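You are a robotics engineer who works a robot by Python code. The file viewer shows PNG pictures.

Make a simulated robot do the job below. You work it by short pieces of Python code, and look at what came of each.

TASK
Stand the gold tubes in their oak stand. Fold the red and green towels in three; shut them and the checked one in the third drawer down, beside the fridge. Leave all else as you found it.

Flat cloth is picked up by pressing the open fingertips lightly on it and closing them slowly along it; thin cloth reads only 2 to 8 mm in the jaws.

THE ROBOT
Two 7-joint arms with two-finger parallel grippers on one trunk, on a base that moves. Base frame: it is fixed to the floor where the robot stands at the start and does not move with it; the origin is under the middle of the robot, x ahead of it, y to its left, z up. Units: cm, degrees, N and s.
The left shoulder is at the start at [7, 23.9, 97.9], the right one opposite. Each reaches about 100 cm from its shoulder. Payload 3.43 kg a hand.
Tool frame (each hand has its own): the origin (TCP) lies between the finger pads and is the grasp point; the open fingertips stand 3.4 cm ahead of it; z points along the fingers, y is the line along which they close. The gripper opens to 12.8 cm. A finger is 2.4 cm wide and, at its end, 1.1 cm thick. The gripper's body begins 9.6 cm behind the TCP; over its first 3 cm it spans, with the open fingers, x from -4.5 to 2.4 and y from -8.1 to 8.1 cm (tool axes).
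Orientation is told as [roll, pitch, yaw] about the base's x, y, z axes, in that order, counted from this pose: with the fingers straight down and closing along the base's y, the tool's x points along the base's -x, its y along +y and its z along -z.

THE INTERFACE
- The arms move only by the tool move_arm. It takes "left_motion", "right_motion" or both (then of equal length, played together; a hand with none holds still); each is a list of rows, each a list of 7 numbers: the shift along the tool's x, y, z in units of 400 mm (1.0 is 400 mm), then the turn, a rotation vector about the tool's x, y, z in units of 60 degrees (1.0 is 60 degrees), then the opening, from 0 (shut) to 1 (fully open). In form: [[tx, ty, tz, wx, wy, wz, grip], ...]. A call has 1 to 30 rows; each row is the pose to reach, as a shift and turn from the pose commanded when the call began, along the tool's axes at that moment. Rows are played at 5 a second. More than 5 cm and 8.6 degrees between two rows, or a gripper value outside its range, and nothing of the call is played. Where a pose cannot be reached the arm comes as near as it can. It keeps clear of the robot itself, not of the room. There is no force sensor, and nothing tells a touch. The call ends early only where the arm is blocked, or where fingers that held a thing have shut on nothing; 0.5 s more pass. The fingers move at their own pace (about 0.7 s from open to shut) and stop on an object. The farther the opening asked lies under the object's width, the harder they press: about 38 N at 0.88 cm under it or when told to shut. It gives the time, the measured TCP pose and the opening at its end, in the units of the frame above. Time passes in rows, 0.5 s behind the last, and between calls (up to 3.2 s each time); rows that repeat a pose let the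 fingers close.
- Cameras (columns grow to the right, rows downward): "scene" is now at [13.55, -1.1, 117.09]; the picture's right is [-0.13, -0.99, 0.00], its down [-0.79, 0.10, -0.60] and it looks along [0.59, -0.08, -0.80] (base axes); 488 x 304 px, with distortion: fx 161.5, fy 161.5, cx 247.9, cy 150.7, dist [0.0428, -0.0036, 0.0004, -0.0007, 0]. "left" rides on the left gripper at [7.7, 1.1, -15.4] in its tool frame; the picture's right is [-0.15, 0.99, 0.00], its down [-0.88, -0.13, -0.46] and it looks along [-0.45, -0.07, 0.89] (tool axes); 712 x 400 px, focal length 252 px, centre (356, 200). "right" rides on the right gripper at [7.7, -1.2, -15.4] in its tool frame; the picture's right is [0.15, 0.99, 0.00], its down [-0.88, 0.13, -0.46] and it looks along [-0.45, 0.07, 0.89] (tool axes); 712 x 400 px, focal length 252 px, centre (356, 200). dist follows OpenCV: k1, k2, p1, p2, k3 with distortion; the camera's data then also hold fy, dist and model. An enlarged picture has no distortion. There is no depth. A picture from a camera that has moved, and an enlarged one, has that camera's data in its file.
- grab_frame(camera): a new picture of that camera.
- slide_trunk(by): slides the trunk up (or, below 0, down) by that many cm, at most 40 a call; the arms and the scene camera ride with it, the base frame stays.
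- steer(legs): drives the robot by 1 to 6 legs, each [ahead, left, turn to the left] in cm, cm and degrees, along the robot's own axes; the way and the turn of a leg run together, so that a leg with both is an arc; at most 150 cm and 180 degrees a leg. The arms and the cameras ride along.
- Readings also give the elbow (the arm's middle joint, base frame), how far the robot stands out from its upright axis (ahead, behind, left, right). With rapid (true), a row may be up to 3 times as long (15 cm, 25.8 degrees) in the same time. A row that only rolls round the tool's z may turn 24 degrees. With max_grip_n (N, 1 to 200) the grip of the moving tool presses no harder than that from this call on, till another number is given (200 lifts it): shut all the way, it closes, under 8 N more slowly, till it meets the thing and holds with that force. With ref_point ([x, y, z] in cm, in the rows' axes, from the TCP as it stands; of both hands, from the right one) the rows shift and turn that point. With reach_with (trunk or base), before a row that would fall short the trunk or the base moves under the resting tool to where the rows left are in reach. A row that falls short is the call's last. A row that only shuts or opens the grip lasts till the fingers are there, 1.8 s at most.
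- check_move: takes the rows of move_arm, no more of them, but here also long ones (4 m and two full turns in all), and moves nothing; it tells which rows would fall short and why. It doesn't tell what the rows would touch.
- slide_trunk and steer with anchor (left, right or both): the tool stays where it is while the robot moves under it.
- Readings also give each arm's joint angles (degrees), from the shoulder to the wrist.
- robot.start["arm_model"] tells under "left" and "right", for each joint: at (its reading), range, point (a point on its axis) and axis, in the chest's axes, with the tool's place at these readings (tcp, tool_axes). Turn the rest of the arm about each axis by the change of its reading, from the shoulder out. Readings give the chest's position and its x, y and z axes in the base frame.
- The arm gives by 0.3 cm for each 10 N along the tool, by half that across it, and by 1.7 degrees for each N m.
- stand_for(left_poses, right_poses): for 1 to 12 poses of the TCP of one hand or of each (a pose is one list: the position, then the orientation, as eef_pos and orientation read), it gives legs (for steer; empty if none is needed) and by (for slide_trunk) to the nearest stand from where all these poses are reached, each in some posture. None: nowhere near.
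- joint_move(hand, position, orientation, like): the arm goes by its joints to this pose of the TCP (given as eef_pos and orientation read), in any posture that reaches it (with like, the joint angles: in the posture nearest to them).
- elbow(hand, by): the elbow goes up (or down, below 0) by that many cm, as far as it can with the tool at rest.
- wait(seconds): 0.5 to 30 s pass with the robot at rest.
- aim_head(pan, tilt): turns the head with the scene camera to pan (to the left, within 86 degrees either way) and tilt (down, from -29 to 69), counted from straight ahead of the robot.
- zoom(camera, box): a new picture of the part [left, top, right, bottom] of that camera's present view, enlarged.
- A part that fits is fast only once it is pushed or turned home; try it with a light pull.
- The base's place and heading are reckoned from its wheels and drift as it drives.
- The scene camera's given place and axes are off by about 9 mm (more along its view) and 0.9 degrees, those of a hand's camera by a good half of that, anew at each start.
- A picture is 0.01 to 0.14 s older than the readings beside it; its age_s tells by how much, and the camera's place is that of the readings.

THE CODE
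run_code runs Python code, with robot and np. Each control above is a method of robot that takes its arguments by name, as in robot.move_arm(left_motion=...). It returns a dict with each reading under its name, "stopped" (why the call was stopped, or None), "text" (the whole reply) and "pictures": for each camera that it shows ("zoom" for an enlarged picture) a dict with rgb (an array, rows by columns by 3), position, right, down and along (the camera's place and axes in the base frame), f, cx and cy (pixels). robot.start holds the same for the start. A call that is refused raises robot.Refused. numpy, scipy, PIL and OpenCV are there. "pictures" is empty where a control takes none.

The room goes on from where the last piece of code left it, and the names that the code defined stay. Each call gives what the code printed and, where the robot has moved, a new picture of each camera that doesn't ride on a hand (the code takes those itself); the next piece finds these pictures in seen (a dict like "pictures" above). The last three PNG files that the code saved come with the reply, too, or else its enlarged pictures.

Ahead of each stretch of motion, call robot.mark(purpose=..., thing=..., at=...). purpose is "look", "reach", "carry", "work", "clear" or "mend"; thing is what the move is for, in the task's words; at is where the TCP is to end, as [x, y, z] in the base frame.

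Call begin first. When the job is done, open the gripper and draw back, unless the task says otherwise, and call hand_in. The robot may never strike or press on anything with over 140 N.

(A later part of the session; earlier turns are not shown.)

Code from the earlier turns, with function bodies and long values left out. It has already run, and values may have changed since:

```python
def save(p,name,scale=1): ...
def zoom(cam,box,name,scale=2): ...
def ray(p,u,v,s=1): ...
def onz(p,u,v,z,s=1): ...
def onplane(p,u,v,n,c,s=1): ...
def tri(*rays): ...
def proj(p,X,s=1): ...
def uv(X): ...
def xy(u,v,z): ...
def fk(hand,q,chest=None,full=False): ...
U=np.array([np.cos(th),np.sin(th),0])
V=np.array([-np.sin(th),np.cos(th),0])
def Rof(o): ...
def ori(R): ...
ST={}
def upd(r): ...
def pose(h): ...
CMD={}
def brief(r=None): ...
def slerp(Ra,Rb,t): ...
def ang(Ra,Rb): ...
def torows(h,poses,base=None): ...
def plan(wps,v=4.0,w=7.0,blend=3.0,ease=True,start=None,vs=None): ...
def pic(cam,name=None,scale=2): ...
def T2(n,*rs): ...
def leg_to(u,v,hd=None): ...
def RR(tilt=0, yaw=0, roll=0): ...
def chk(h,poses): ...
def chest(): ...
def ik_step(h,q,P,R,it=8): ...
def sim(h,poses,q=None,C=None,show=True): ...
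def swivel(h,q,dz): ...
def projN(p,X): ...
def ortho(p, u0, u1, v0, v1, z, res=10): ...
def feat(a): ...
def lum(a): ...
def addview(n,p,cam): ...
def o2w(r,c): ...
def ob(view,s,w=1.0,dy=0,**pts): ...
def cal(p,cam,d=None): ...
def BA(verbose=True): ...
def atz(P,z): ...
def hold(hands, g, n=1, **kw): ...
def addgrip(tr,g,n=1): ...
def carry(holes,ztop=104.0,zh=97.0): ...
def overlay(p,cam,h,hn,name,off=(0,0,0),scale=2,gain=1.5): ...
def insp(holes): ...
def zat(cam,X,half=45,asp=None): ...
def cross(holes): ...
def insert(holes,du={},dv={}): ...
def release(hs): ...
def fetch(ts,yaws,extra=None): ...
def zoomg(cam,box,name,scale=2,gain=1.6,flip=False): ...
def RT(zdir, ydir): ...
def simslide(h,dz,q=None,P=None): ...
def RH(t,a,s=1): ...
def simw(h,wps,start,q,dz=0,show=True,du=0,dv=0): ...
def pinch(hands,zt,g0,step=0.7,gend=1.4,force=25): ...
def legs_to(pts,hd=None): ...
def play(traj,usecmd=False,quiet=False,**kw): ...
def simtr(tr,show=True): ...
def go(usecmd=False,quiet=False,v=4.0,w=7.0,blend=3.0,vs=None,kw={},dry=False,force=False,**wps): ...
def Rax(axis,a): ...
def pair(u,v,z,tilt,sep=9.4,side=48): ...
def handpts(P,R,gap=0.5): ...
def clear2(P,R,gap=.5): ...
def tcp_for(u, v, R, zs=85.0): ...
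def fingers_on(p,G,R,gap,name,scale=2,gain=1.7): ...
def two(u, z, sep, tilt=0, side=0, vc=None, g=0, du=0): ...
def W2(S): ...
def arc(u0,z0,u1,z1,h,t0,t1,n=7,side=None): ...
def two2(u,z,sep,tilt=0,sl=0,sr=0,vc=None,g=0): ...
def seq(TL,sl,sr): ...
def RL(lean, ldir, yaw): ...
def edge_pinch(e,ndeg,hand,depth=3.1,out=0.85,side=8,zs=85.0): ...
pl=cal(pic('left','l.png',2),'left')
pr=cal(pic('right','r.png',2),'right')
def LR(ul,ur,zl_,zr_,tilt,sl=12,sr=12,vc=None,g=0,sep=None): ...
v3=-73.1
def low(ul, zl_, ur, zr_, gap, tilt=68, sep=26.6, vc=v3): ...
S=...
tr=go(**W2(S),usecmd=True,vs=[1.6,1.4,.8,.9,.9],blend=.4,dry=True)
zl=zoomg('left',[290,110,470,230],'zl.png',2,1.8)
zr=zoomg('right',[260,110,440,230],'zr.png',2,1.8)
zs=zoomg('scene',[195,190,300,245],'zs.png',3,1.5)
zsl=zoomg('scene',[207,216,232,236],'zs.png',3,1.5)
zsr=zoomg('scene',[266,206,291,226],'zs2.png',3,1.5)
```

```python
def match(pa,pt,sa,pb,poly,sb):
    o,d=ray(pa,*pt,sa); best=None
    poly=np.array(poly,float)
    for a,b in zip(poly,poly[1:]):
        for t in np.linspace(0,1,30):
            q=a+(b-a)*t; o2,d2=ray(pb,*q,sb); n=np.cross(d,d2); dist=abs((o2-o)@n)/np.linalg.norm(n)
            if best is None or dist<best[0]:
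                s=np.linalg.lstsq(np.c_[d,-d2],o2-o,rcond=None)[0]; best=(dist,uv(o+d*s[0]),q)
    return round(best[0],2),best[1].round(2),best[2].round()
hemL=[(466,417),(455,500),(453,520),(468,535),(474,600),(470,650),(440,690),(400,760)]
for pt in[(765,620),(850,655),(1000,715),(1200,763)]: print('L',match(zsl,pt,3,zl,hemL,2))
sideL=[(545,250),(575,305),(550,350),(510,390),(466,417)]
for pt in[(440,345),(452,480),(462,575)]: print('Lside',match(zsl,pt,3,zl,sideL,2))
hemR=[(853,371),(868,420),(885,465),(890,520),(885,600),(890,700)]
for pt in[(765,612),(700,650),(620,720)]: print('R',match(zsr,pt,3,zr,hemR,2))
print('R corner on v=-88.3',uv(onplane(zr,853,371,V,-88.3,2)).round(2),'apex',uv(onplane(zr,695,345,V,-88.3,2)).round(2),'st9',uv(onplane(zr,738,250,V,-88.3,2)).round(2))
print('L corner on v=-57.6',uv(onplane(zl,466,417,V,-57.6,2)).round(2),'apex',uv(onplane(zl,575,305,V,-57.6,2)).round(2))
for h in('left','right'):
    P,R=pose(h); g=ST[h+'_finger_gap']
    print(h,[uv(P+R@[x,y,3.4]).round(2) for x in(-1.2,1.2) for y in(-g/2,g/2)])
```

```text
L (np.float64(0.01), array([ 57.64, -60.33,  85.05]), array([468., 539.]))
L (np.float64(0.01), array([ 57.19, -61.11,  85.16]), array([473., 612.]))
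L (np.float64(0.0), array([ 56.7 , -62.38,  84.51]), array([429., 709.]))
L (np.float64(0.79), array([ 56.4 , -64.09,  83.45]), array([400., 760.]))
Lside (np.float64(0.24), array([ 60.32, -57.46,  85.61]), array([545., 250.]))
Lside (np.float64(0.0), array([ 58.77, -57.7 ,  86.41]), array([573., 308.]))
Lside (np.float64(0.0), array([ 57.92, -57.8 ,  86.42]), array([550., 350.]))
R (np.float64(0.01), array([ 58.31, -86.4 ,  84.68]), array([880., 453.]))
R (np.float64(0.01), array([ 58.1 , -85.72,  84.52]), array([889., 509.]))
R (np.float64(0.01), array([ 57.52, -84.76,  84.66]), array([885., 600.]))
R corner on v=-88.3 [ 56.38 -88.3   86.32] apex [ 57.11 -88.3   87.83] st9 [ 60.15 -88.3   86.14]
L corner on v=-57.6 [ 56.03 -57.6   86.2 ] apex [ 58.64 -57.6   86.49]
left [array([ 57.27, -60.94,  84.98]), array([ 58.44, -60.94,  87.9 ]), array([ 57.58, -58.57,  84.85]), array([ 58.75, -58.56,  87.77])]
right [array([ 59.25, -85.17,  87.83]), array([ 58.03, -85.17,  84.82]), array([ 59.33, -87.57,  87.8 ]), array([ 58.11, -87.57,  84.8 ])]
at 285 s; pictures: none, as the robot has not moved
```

```python
S=[low(57.6,84.95,58.2,84.85,3.5,57),low(58.6,85.15,59.0,85.1,3.5,46)]
go(**W2(S),usecmd=True,v=.6,w=5,blend=.2,dry=True)
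go(**W2(S),usecmd=True,v=.6,w=5,blend=.2)
zl=zoomg('left',[290,110,450,210],'zl.png',2,1.6)
zr=zoomg('right',[270,110,430,210],'zr.png',2,1.7)
zs=zoomg('scene',[195,190,300,245],'zs.png',3,1.5)
```

```text
sim left min [  22.   34. -102.  124.  -50.  -90.    0.] max [ 29.  35. -93. 132. -19. -89.   7.] elb min [ 38. -23. 102.] max [ 42. -22. 105.] err 0.0 
sim right min [ 11.  45. -86. 126. -53. -84.  -5.] max [ 20.  46. -81. 135. -19. -80.   6.] elb min [  31. -121.  105.] max [  36. -120.  107.] err 0.0 
t 286.8 stopped None base [10.56, -69.42, -6.2] out [45.0, 30.0, 52.0, 60.0] chest z 137.22
  left uv [ 57.42 -59.36  88.86] ori [46.4, -5.8, -101.5] gap 3.46 q [28.9, 34.8, -93.3, 132.5, -19.4, -90.1, 0.4] elb [ 42.31 -22.27 104.8 ]
  right uv [ 57.72 -86.51  88.77] ori [-46.2, -1.3, 85.5] gap 3.53 q [19.4, 46.2, -81.3, 135.3, -20.4, -84.8, -5.3] elb [  35.49 -120.69  107.3 ]
at 287 s; pictures: scene, zl.png, zr.png, zs.png
```

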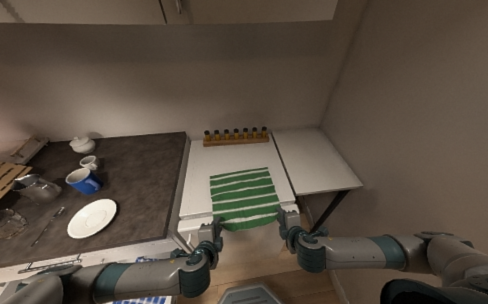

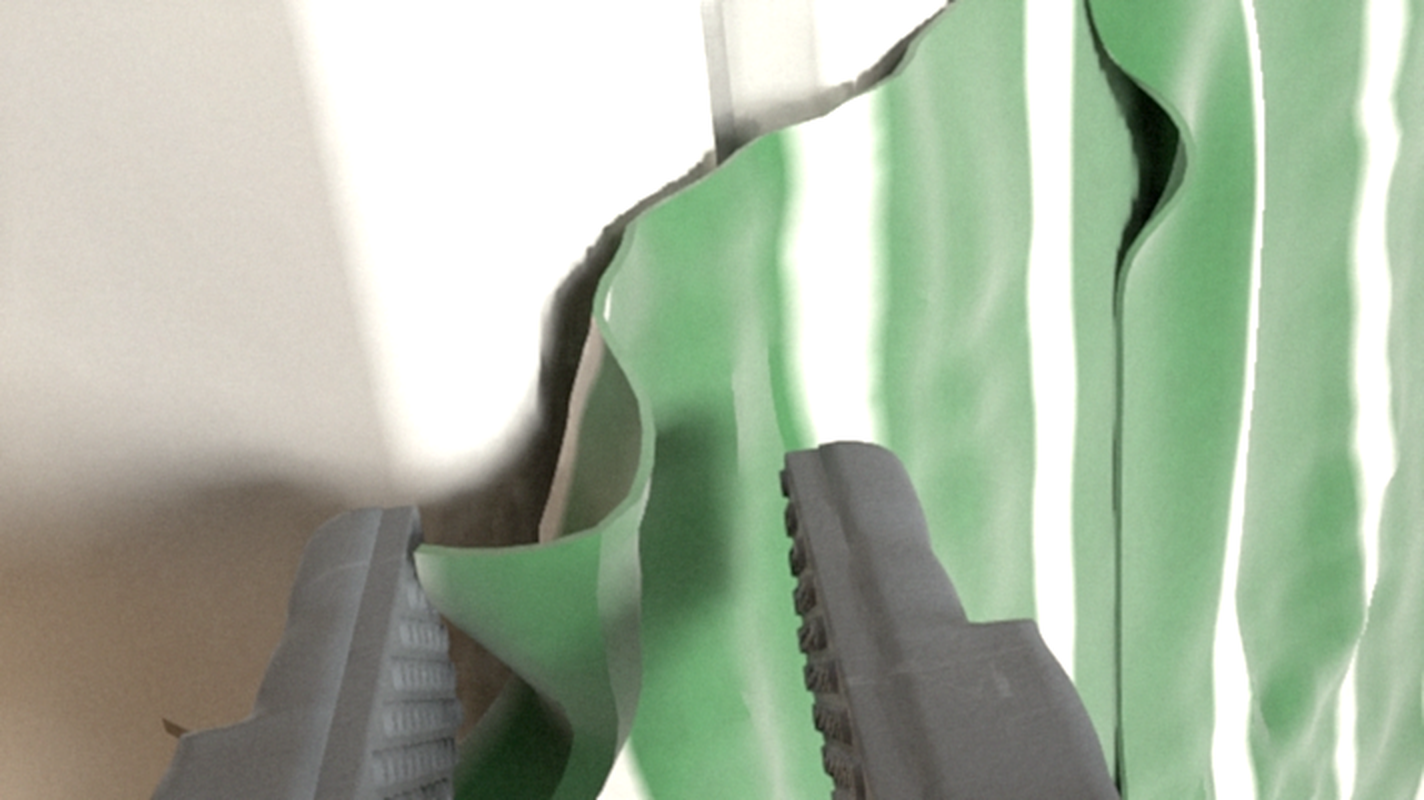

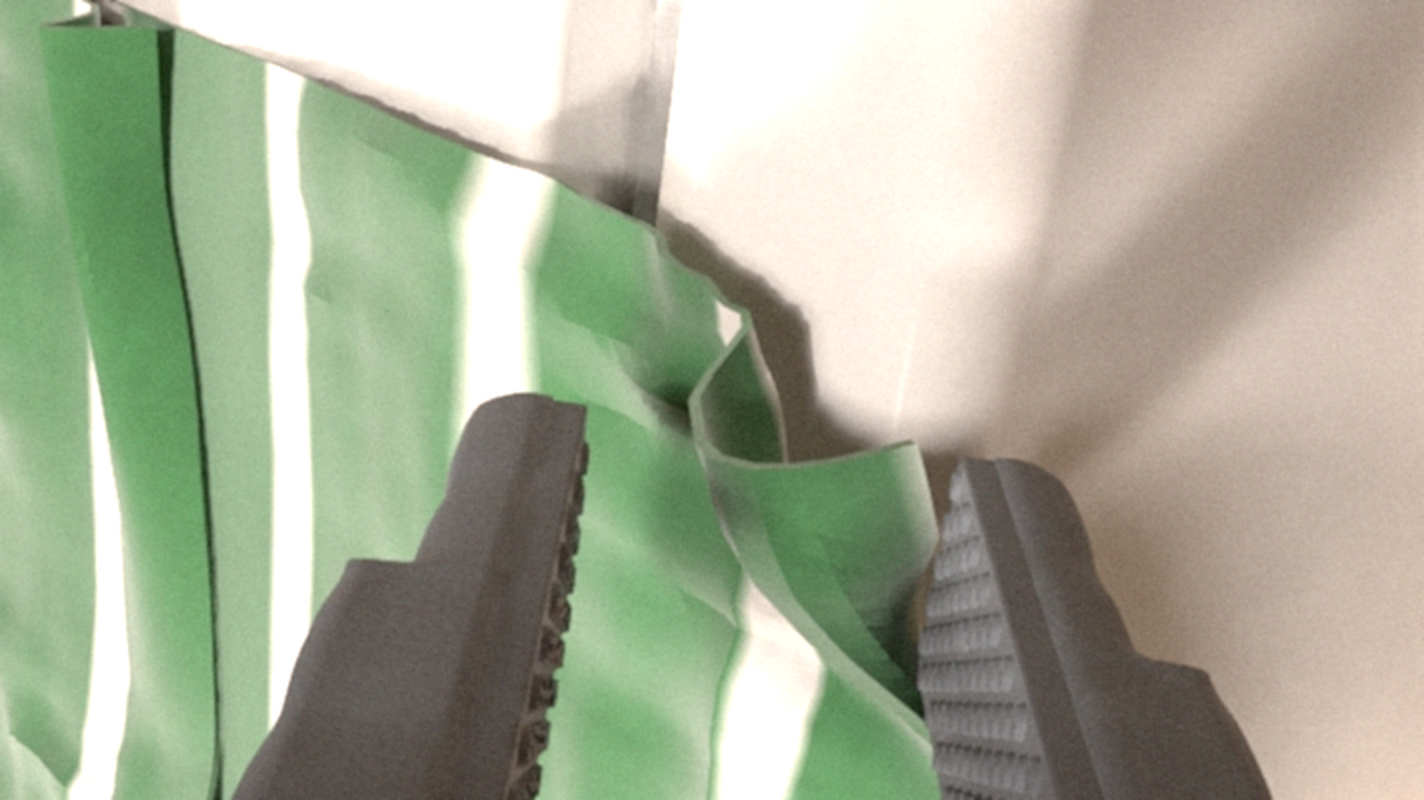

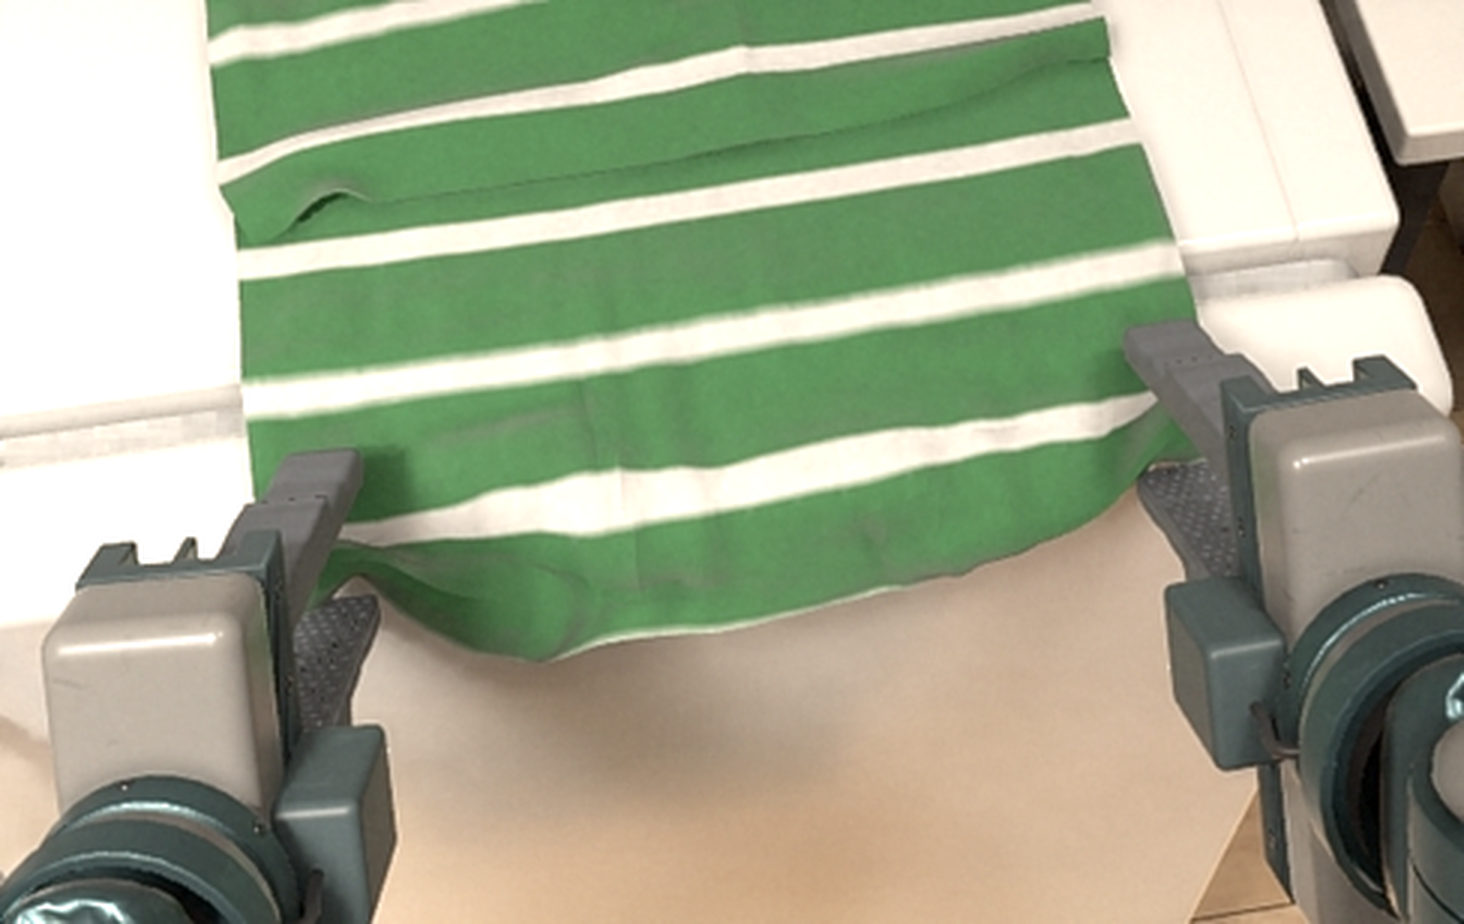

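```python
m0=np.array([[58.6+1.216,85.15+1.259],[59.0+1.216,85.1+1.259]]); m1=np.array([[60.3,85.78],[60.35,85.78]])
tr={'left':[],'right':[]}
for t,g in[(.45,3.1),(.8,2.5),(1,1.9),(1,1.4),(1,0),(1,0)]:
    m=m0+(m1-m0)*t; a=LR(m[0,0],m[1,0],m[0,1],m[1,1],46,8,2,v3,g/12.8,26.6); tr['left'].append(a[0]); tr['right'].append(a[1])
play(tr,usecmd=True,max_grip_n=25)
zl=zoomg('left',[290,110,450,210],'zl.png',2,1.6)
zr=zoomg('right',[270,110,430,210],'zr.png',2,1.7)
```

```text
t 290.0 stopped None base [10.56, -69.42, -6.2] out [44.0, 30.0, 53.0, 60.0] chest z 137.12
  left uv [ 57.84 -59.34  88.22] ori [46.2, -5.7, -101.4] gap 0.26 q [29.9, 34.8, -94.0, 131.4, -18.8, -89.3, 1.4] elb [ 42.82 -22.32 104.9 ]
  right uv [ 57.87 -86.52  88.24] ori [-46.0, -1.5, 85.6] gap 0.22 q [19.4, 46.3, -81.2, 134.6, -20.0, -83.9, -5.1] elb [  35.49 -120.69  107.2 ]
at 290 s; pictures: scene, zl.png, zr.png
```

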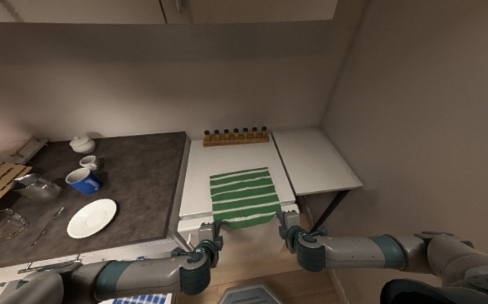

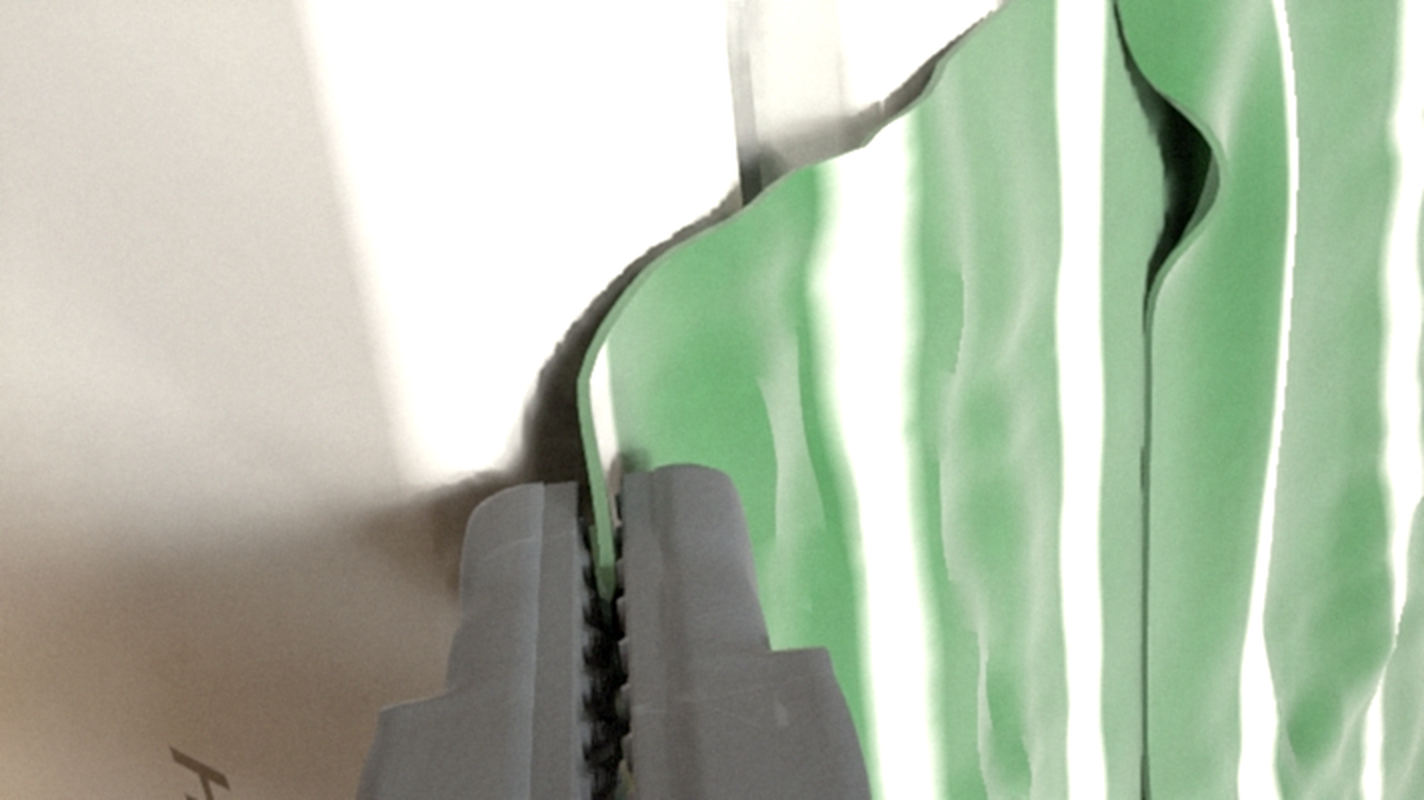

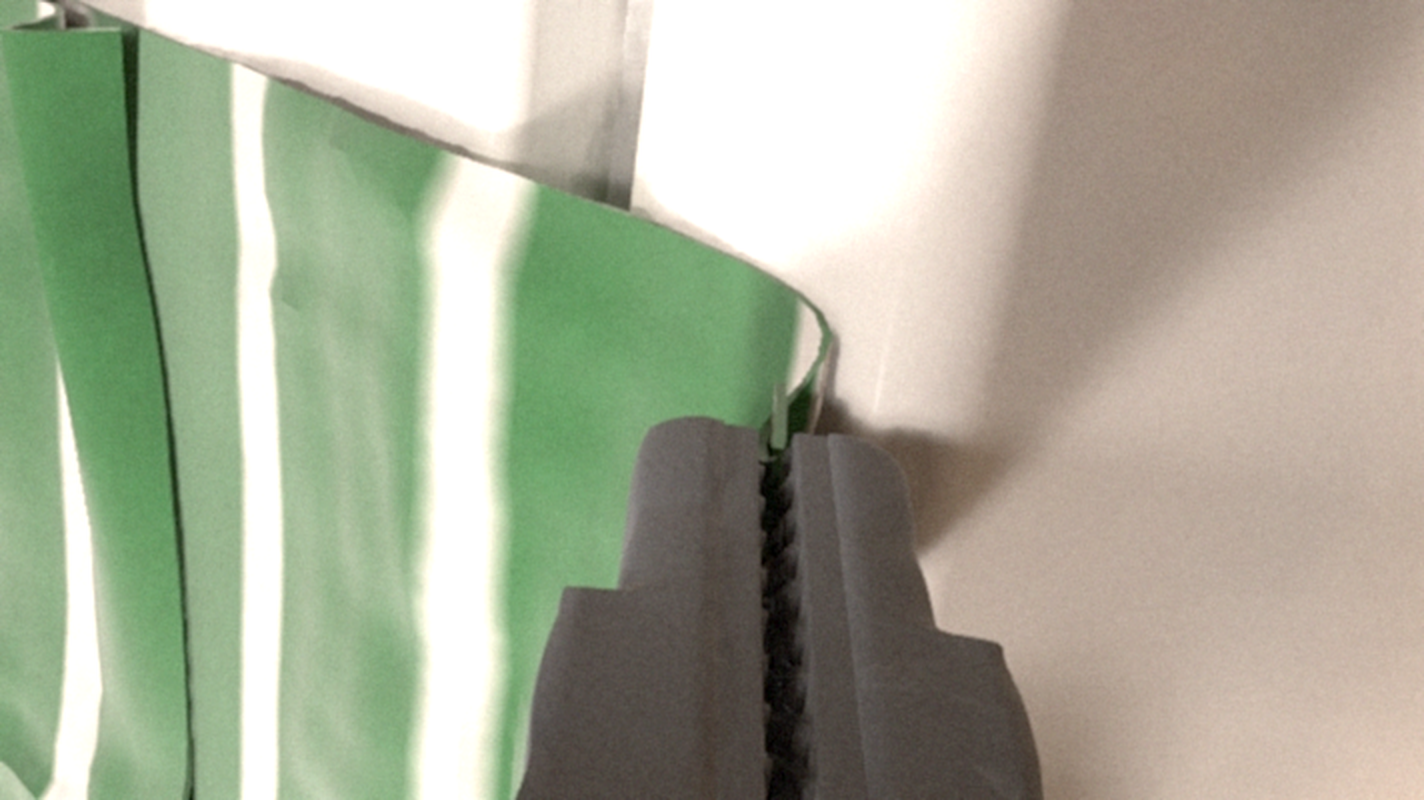

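```python
C=[LR(61,61,89,89,40,9,3,v3,0,26.8),LR(64.5,64.7,93.3,93.7,28,10,7,-72.8,0,27.2),LR(70.5,71,95.8,96.6,14,11,11,-72.4,0,27.5),LR(76.3,77.4,94.6,95.3,3,12,12,-72,0,27.6),LR(79.8,81.3,90.8,91.2,-6,12,12,-71.7,0,27.6),LR(80.9,82.6,88,88,-12,12,12,-71.6,0,27.6)]
robot.mark(purpose='work',thing='fold the green towel in three (second third)',at=[float(x) for x in C[-1][1][0]])
go(**W2(C),usecmd=True,vs=[2,2.8,2.8,2.8,2.6,2],dry=True)
go(**W2(C),usecmd=True,vs=[2,2.8,2.8,2.8,2.6,2])
zl=zoomg('left',[210,100,450,235],'zl.png',2,1.8)
zr=zoomg('right',[265,100,505,235],'zr.png',2,1.8)
zs=zoomg('scene',[195,150,295,215],'zs.png',3,1.5)
```

```text
sim left min [ 31.  22. -93.  70. -15. -92. -46.] max [ 59.  37. -70. 137.  78. -85.   0.] elb min [ 44. -31. 106.] max [ 60. -21. 118.] err 0.0 
sim right min [ 21.  26. -80.  66. -16. -89. -54.] max [ 58.  49. -63. 140.  77. -85.  -6.] elb min [  36. -122.  108.] max [  59. -108.  118.] err 0.0 
t 293.6 stopped None base [10.56, -69.42, -6.2] out [76.0, 30.0, 46.0, 49.0] chest z 137.21
  left uv [ 81.52 -57.11  91.36] ori [-12.1, -11.8, -93.2] gap 0.26 q [58.3, 22.5, -68.4, 72.4, 76.6, -88.0, -44.4] elb [ 59.85 -30.51 116.9 ]
  right uv [ 83.25 -86.05  91.37] ori [11.9, -11.7, 81.6] gap 0.22 q [57.6, 26.7, -64.7, 69.2, 76.4, -89.8, -52.6] elb [  58.68 -108.64  117.2 ]
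at 294 s; pictures: scene, zl.png, zr.png, zs.png
```

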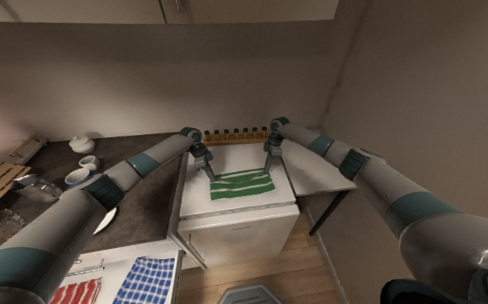

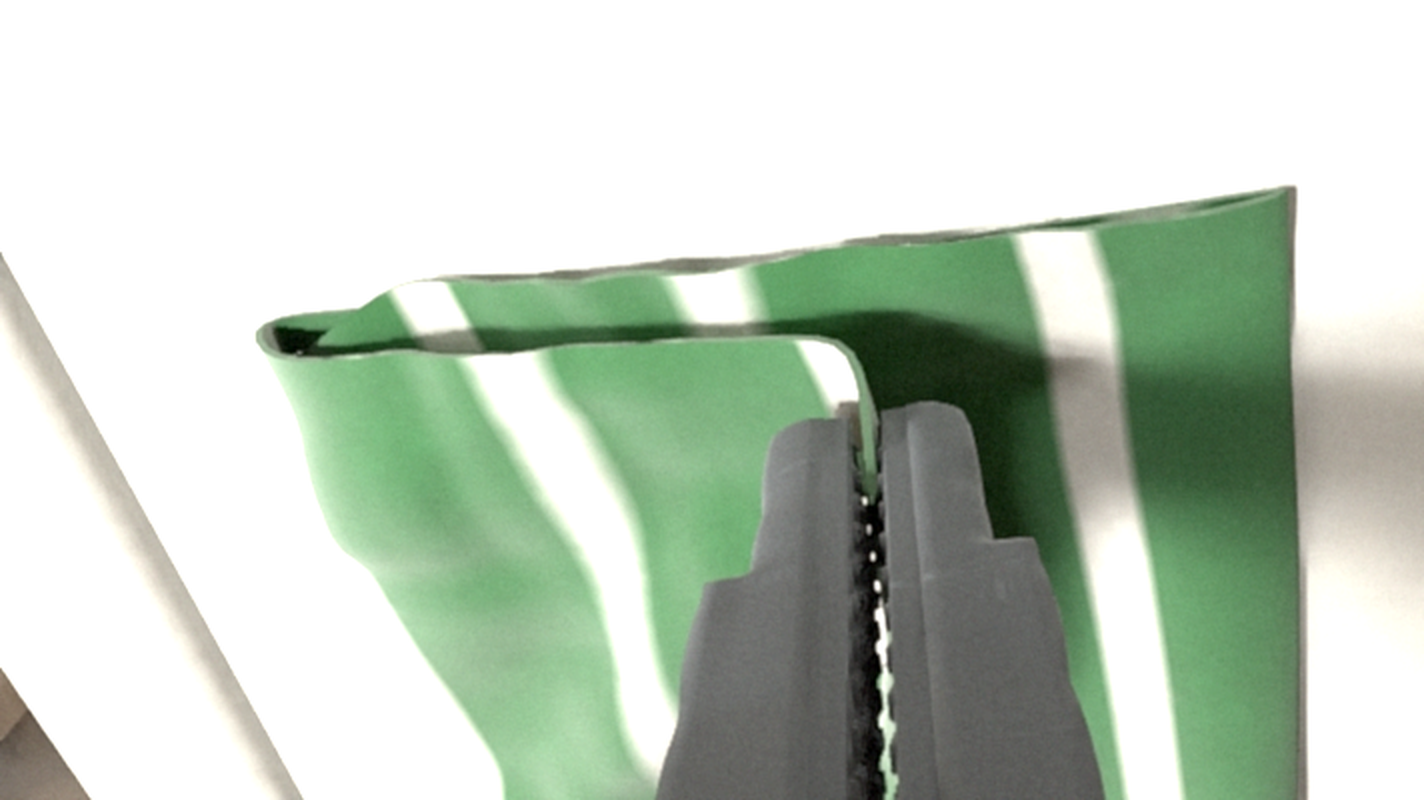

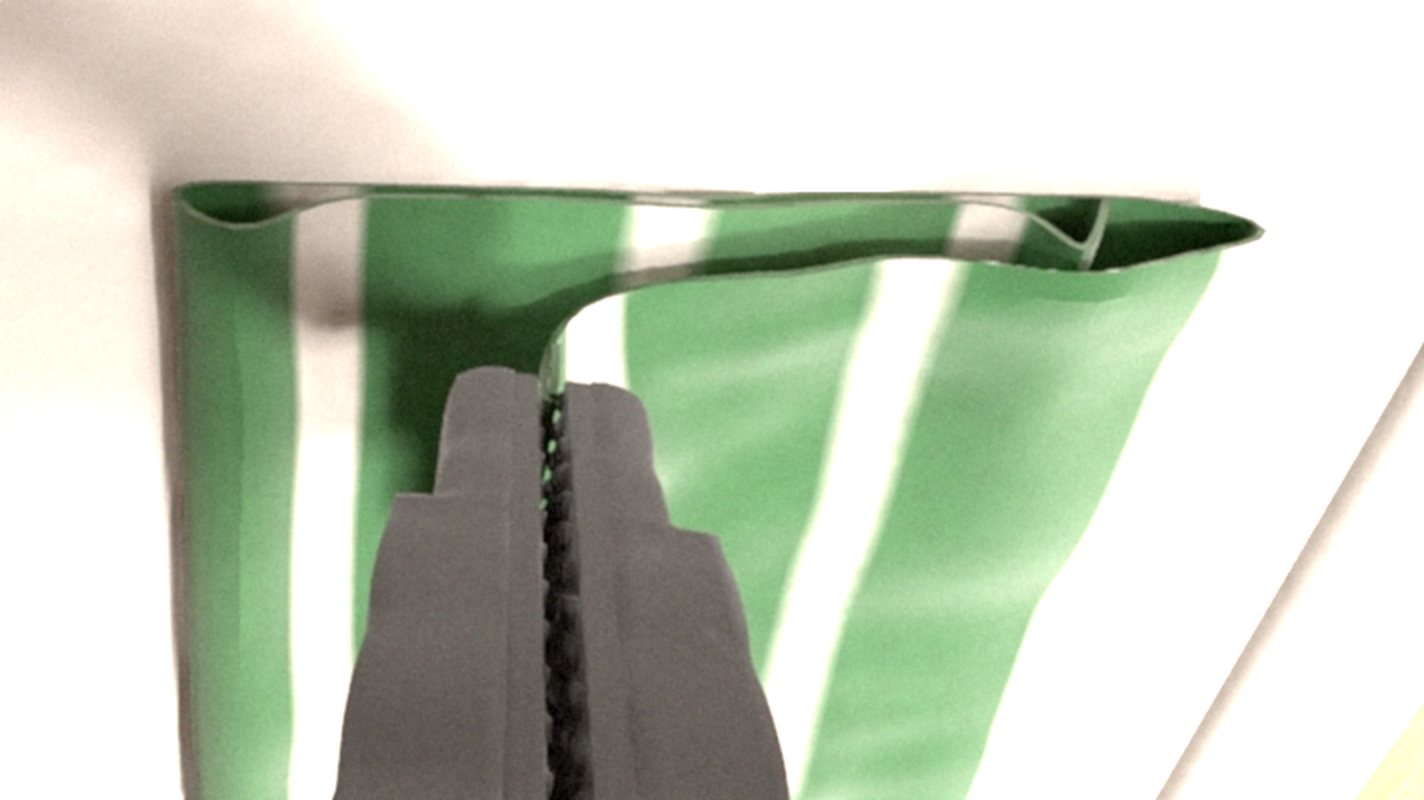

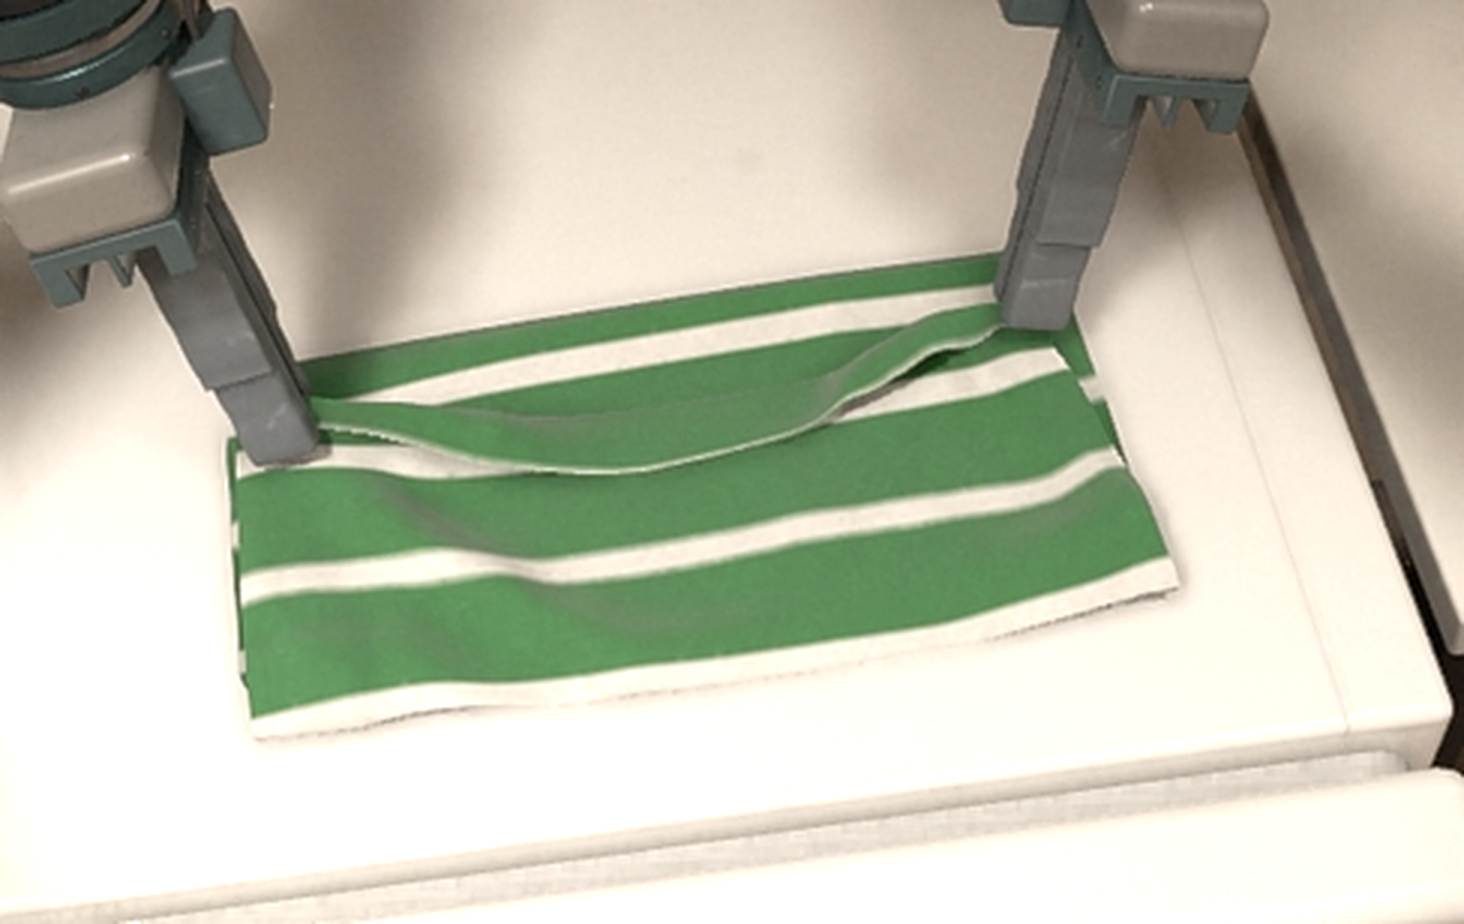

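```python
T2('cr2 L',ray(zl,257,338,2),ray(zs,256,738,3)); T2('cr2 R',ray(zr,1264,232,2),ray(zs,1179,586,3))
for n,p,pt,z in[('cr1 L',zl,(1290,187),85.4),('cr1 L',zl,(1293,350),85.5),('cr1 R',zr,(174,188),85.4),('cr1 R',zr,(178,350),85.5),('st8 L',zl,(505,352),86.2),('st9 L',zl,(820,338),87.2),('st8 R',zr,(920,259),86),('st9 R',zr,(610,296),87)]: print(n,uv(onz(p,*pt,z,2)).round(1))
T2('st8 L',ray(zl,505,352,2),ray(zs,242,588,3)); T2('st8 R',ray(zr,920,259,2),ray(zs,1117,456,3))
T2('st9 L near',ray(zl,797,337,2),ray(zs,237,480,3)); T2('st9 R near',ray(zr,625,293,2),ray(zs,1068,367,3))
```

```text
cr2 L uv [ 70.67 -56.49  85.58] [0.06, 0.06]
cr2 R uv [ 71.51 -88.38  86.28] [0.06, 0.06]
cr1 L [ 86.3 -55.   85.4]
cr1 L [ 86.4 -57.3  85.5]
cr1 R [ 87.3 -87.6  85.4]
cr1 R [ 87.3 -85.2  85.5]
st8 L [ 75.1 -56.5  86.2]
st9 L [ 80.2 -55.9  87.2]
st8 R [ 76.7 -87.5  86. ]
st9 R [ 81.6 -87.2  87. ]
st8 L uv [ 75.58 -56.14  86.98] [0.1, 0.1]
st8 R uv [ 76.94 -87.61  86.35] [0.03, 0.03]
st9 L near uv [ 79.92 -55.94  87.16] [0.07, 0.07]
st9 R near uv [ 81.16 -86.79  86.21] [0.03, 0.03]
at 294 s; pictures: none, as the robot has not moved
```

```python
vv=-71.55
S=[LR(81.3,83.2,86.6,86.6,-16,12,12,vv,0,28.8)]
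go(**W2(S),v=1.0,usecmd=True,quiet=True)
S=[LR(82.6,84.4,86.4,86.4,-15,11,11,vv,1.8/12.8,28.8),LR(85.4,86.6,86.3,86.3,-10,9,9,vv,4.0/12.8,28.6),LR(85.0,85.9,87.6,87.6,-4,8,8,vv,4.1/12.8,28.2)]
go(**W2(S),v=0.9,usecmd=True,blend=.5)
zl=zoomg('left',[210,100,450,235],'zl.png',2,1.8)
zr=zoomg('right',[265,100,505,235],'zr.png',2,1.8)
zs=zoomg('scene',[195,150,295,215],'zs.png',3,1.5)
```

```text
t 296.9 stopped None base [10.56, -69.42, -6.2] out [76.0, 30.0, 45.0, 49.0] chest z 137.24
  left uv [ 85.24 -56.97  91.06] ori [-3.9, -8.1, -95.2] gap 4.15 q [60.5, 21.2, -71.6, 70.8, 70.3, -83.7, -44.4] elb [ 60.86 -31.51 118.  ]
  right uv [ 86.14 -86.11  91.01] ori [3.8, -8.1, 83.4] gap 3.91 q [58.4, 26.1, -66.4, 70.1, 69.4, -85.5, -51.5] elb [  59.04 -108.1   117.6 ]
at 297 s; pictures: scene, zl.png, zr.png, zs.png
```

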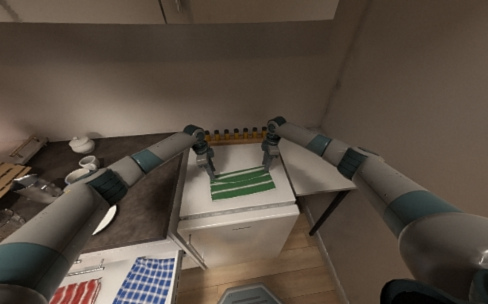

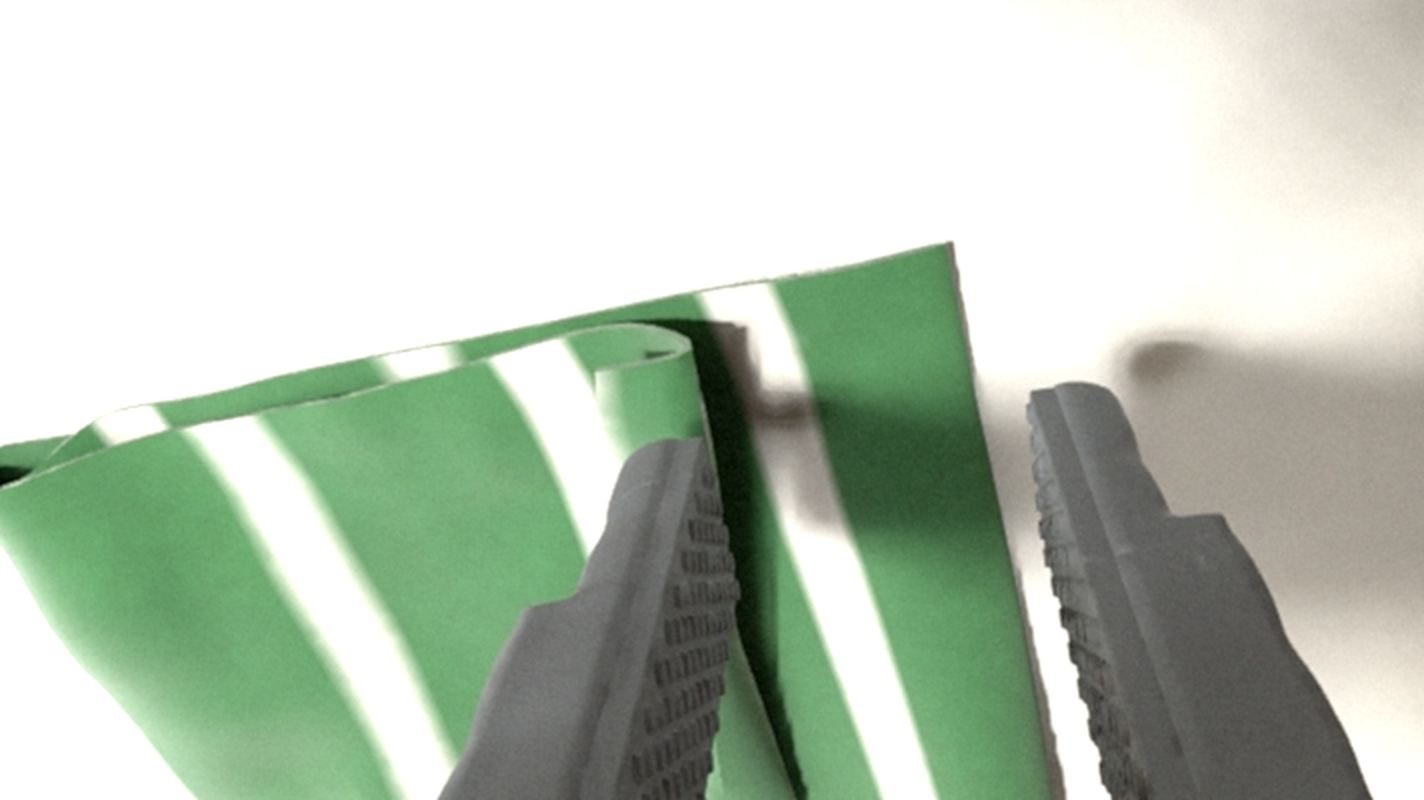

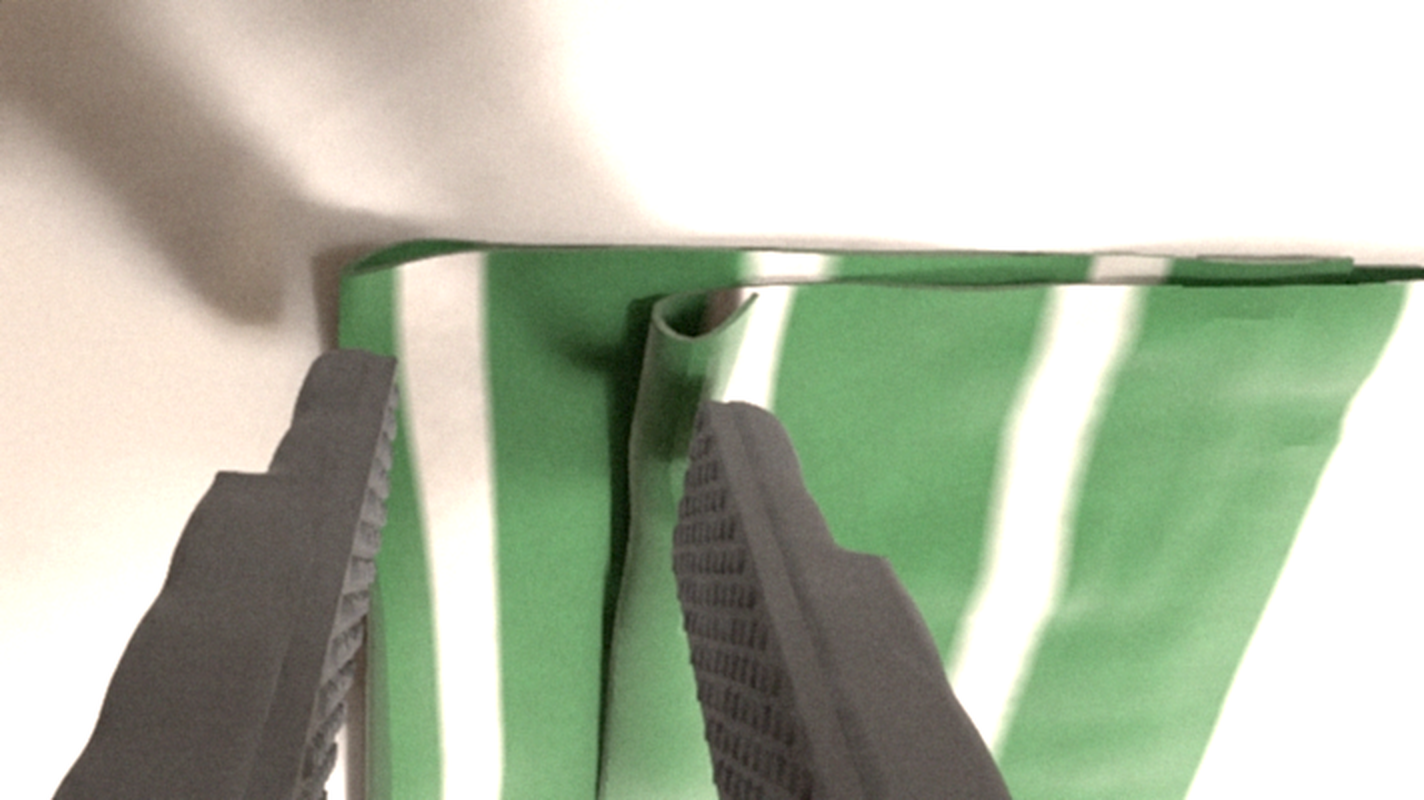

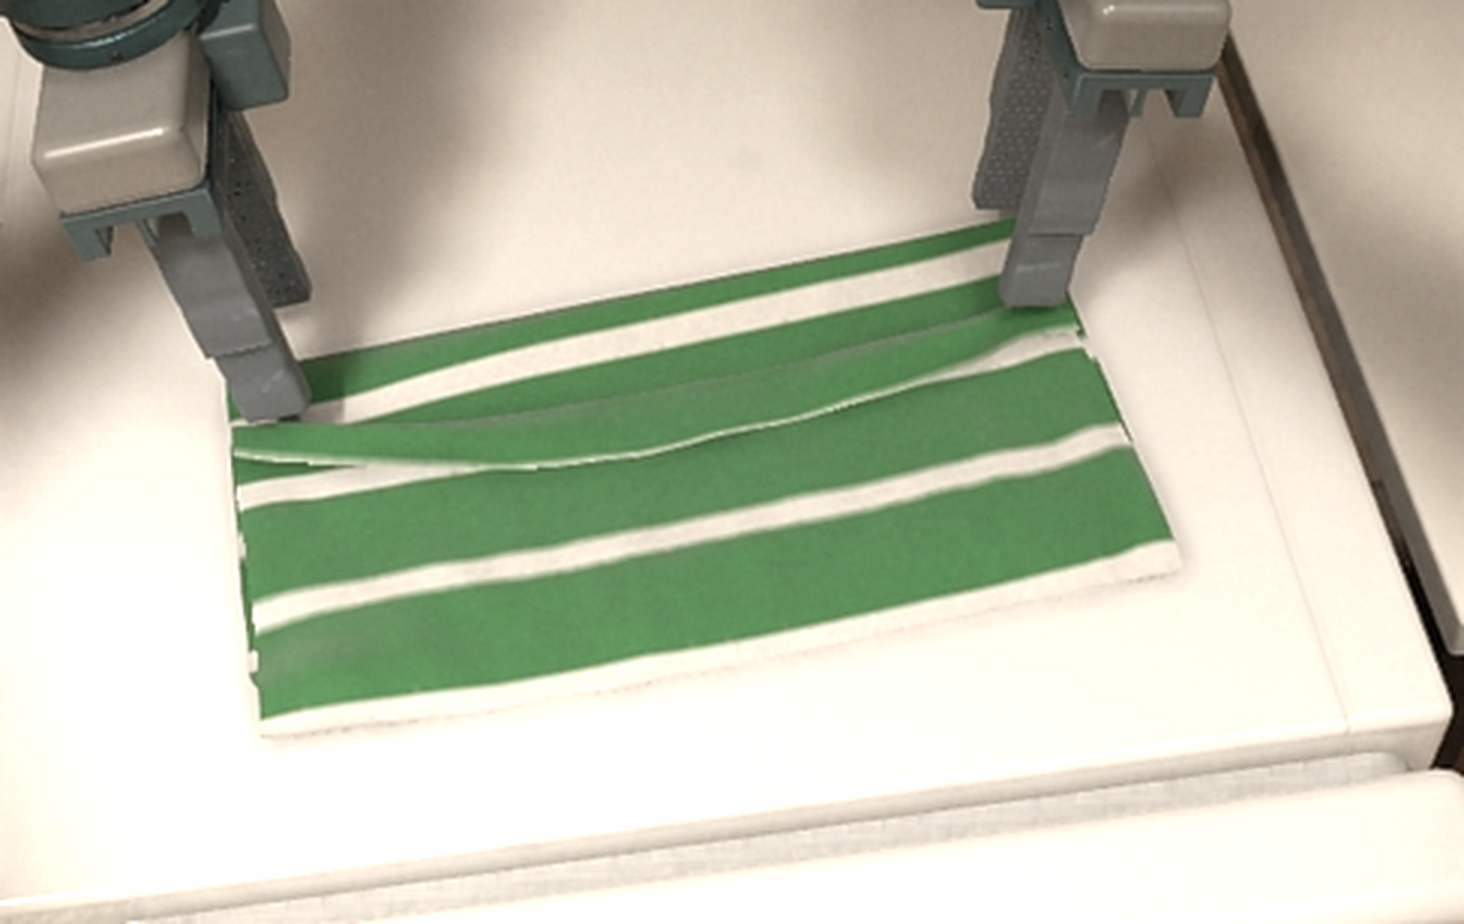

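```python
for n,pts,z in[('edge',[(235,453),(350,464),(480,469),(560,465),(640,452),(720,434),(800,415),(900,388),(1000,352),(1080,333)],85.8),('ridge',[(240,424),(420,424),(560,408),(700,380),(800,357),(950,318)],86.3),('cr1',[(310,360),(500,327),(700,286),(900,243),(1010,220)],85.8),('cr2',[(262,738),(700,668),(1180,568)],85.5)]:
    print(n,[tuple(uv(onz(zs,*p,z,3))[:2].round(1)) for p in pts])
T2('hem corner L',ray(zl,597,372,2),ray(zs,234,452,3)); T2('hem corner R',ray(zr,757,294,2),ray(zs,1082,334,3))
print('cr1',uv(onz(zl,948,243,85.4,2)).round(1),uv(onz(zr,342,275,86,2)).round(1))
```

```text
edge [(np.float64(82.1), np.float64(-55.6)), (np.float64(81.0), np.float64(-59.8)), (np.float64(80.1), np.float64(-64.5)), (np.float64(79.9), np.float64(-67.5)), (np.float64(80.0), np.float64(-70.4)), (np.float64(80.4), np.float64(-73.4)), (np.float64(80.8), np.float64(-76.5)), (np.float64(81.5), np.float64(-80.4)), (np.float64(82.6), np.float64(-84.5)), (np.float64(83.0), np.float64(-87.7))]
ridge [(np.float64(83.0), np.float64(-55.9)), (np.float64(82.1), np.float64(-62.5)), (np.float64(82.1), np.float64(-67.7)), (np.float64(82.6), np.float64(-73.0)), (np.float64(83.1), np.float64(-76.8)), (np.float64(84.1), np.float64(-82.8))]
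cr1 [(np.float64(86.0), np.float64(-58.4)), (np.float64(86.5), np.float64(-65.7)), (np.float64(87.4), np.float64(-73.5)), (np.float64(88.3), np.float64(-81.6)), (np.float64(88.9), np.float64(-86.2))]
cr2 [(np.float64(70.8), np.float64(-56.7)), (np.float64(71.2), np.float64(-71.6)), (np.float64(72.6), np.float64(-88.9))]
hem corner L uv [ 81.44 -55.71  86.76] [0.1, 0.1]
hem corner R uv [ 82.91 -87.65  85.95] [0.1, 0.1]
cr1 [ 86.3 -54.9  85.4] [ 88.7 -87.2  86. ]
at 297 s; pictures: none, as the robot has not moved
```

```python
def NP(ul,ur,z,gap,sep,tilt=0,side=10,vc=-71.7):
    # near pad's tip at (u,z)
    c,s=np.cos(np.radians(tilt))*gap/2,np.sin(np.radians(tilt))*gap/2
    return LR(ul+c,ur+c,z+s,z+s,tilt,side,side,vc,gap/12.8,sep)
S=[NP(80,81,88.6,2.2,18,-2),NP(77.4,78.3,87,1.25,11,0),NP(77.4,78.3,85.4,1.25,11,0)]
robot.mark(purpose='work',thing='smooth out the green towel\'s rolled hem',at=[float(x) for x in NP(77.4,78.3,85.4,6.4,11,1.5)[1][0]])
tr=go(**W2(S),usecmd=True,vs=[2.5,2.5,.8],blend=.8,dry=True)
for g in np.linspace(1.25,6.4,8)[1:]:
    a=NP(77.4,78.3,85.4,g,11,1.5*(g-1.25)/5.15); tr['left'].append(a[0]); tr['right'].append(a[1])
print(simtr(tr))
r=robot.check_move(left_motion=torows('left',tr['left'],CMD['left']),right_motion=torows('right',tr['right'],CMD['right'])); print(r['text'][:400])
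```

```text
sim left min [ 55.  19. -75.  72.  62. -84. -43.] max [ 60.  21. -72.  85.  70. -81. -29.] elb min [ 59. -33. 114.] max [ 61. -32. 118.] err 0.0 
sim right min [ 52.  25. -69.  71.  62. -85. -50.] max [ 58.  27. -66.  87.  69. -82. -36.] elb min [  57. -108.  114.] max [  59. -108.  117.] err 0.0 
sim left min [ 55.  17. -75.  72.  62. -84. -43.] max [ 60.  21. -72.  85.  70. -79. -29.] elb min [ 59. -34. 114.] max [ 61. -32. 118.] err 0.0 
sim right min [ 52.  24. -69.  71.  62. -85. -50.] max [ 58.  27. -66.  87.  69. -81. -36.] elb min [  57. -108.  114.] max [  59. -107.  117.] err 0.0 
True
every row is in reach
at 297 s; pictures: scene
```

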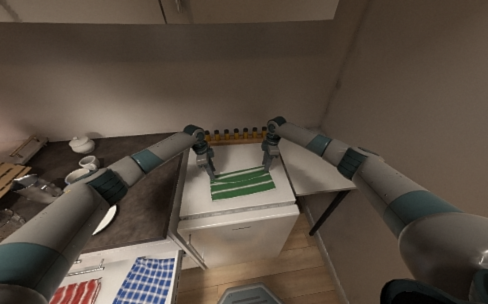

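```python
play(tr,usecmd=True)
zl=zoomg('left',[210,60,470,235],'zl.png',2,1.8)
zr=zoomg('right',[245,60,505,235],'zr.png',2,1.8)
zs=zoomg('scene',[195,150,295,215],'zs.png',3,1.5)
```

```text
t 300.4 stopped None base [10.56, -69.42, -6.2] out [70.0, 30.0, 42.0, 47.0] chest z 137.13
  left uv [ 80.5  -65.61  88.97] ori [1.4, -10.2, -96.1] gap 6.36 q [56.0, 17.7, -73.5, 81.2, 61.4, -79.9, -31.5] elb [ 59.72 -34.04 114.6 ]
  right uv [ 81.37 -77.8   88.95] ori [-1.4, -10.3, 84.2] gap 6.41 q [53.9, 24.6, -69.1, 83.2, 62.3, -80.7, -37.9] elb [  57.71 -107.04  114.4 ]
at 301 s; pictures: scene, zl.png, zr.png, zs.png
```

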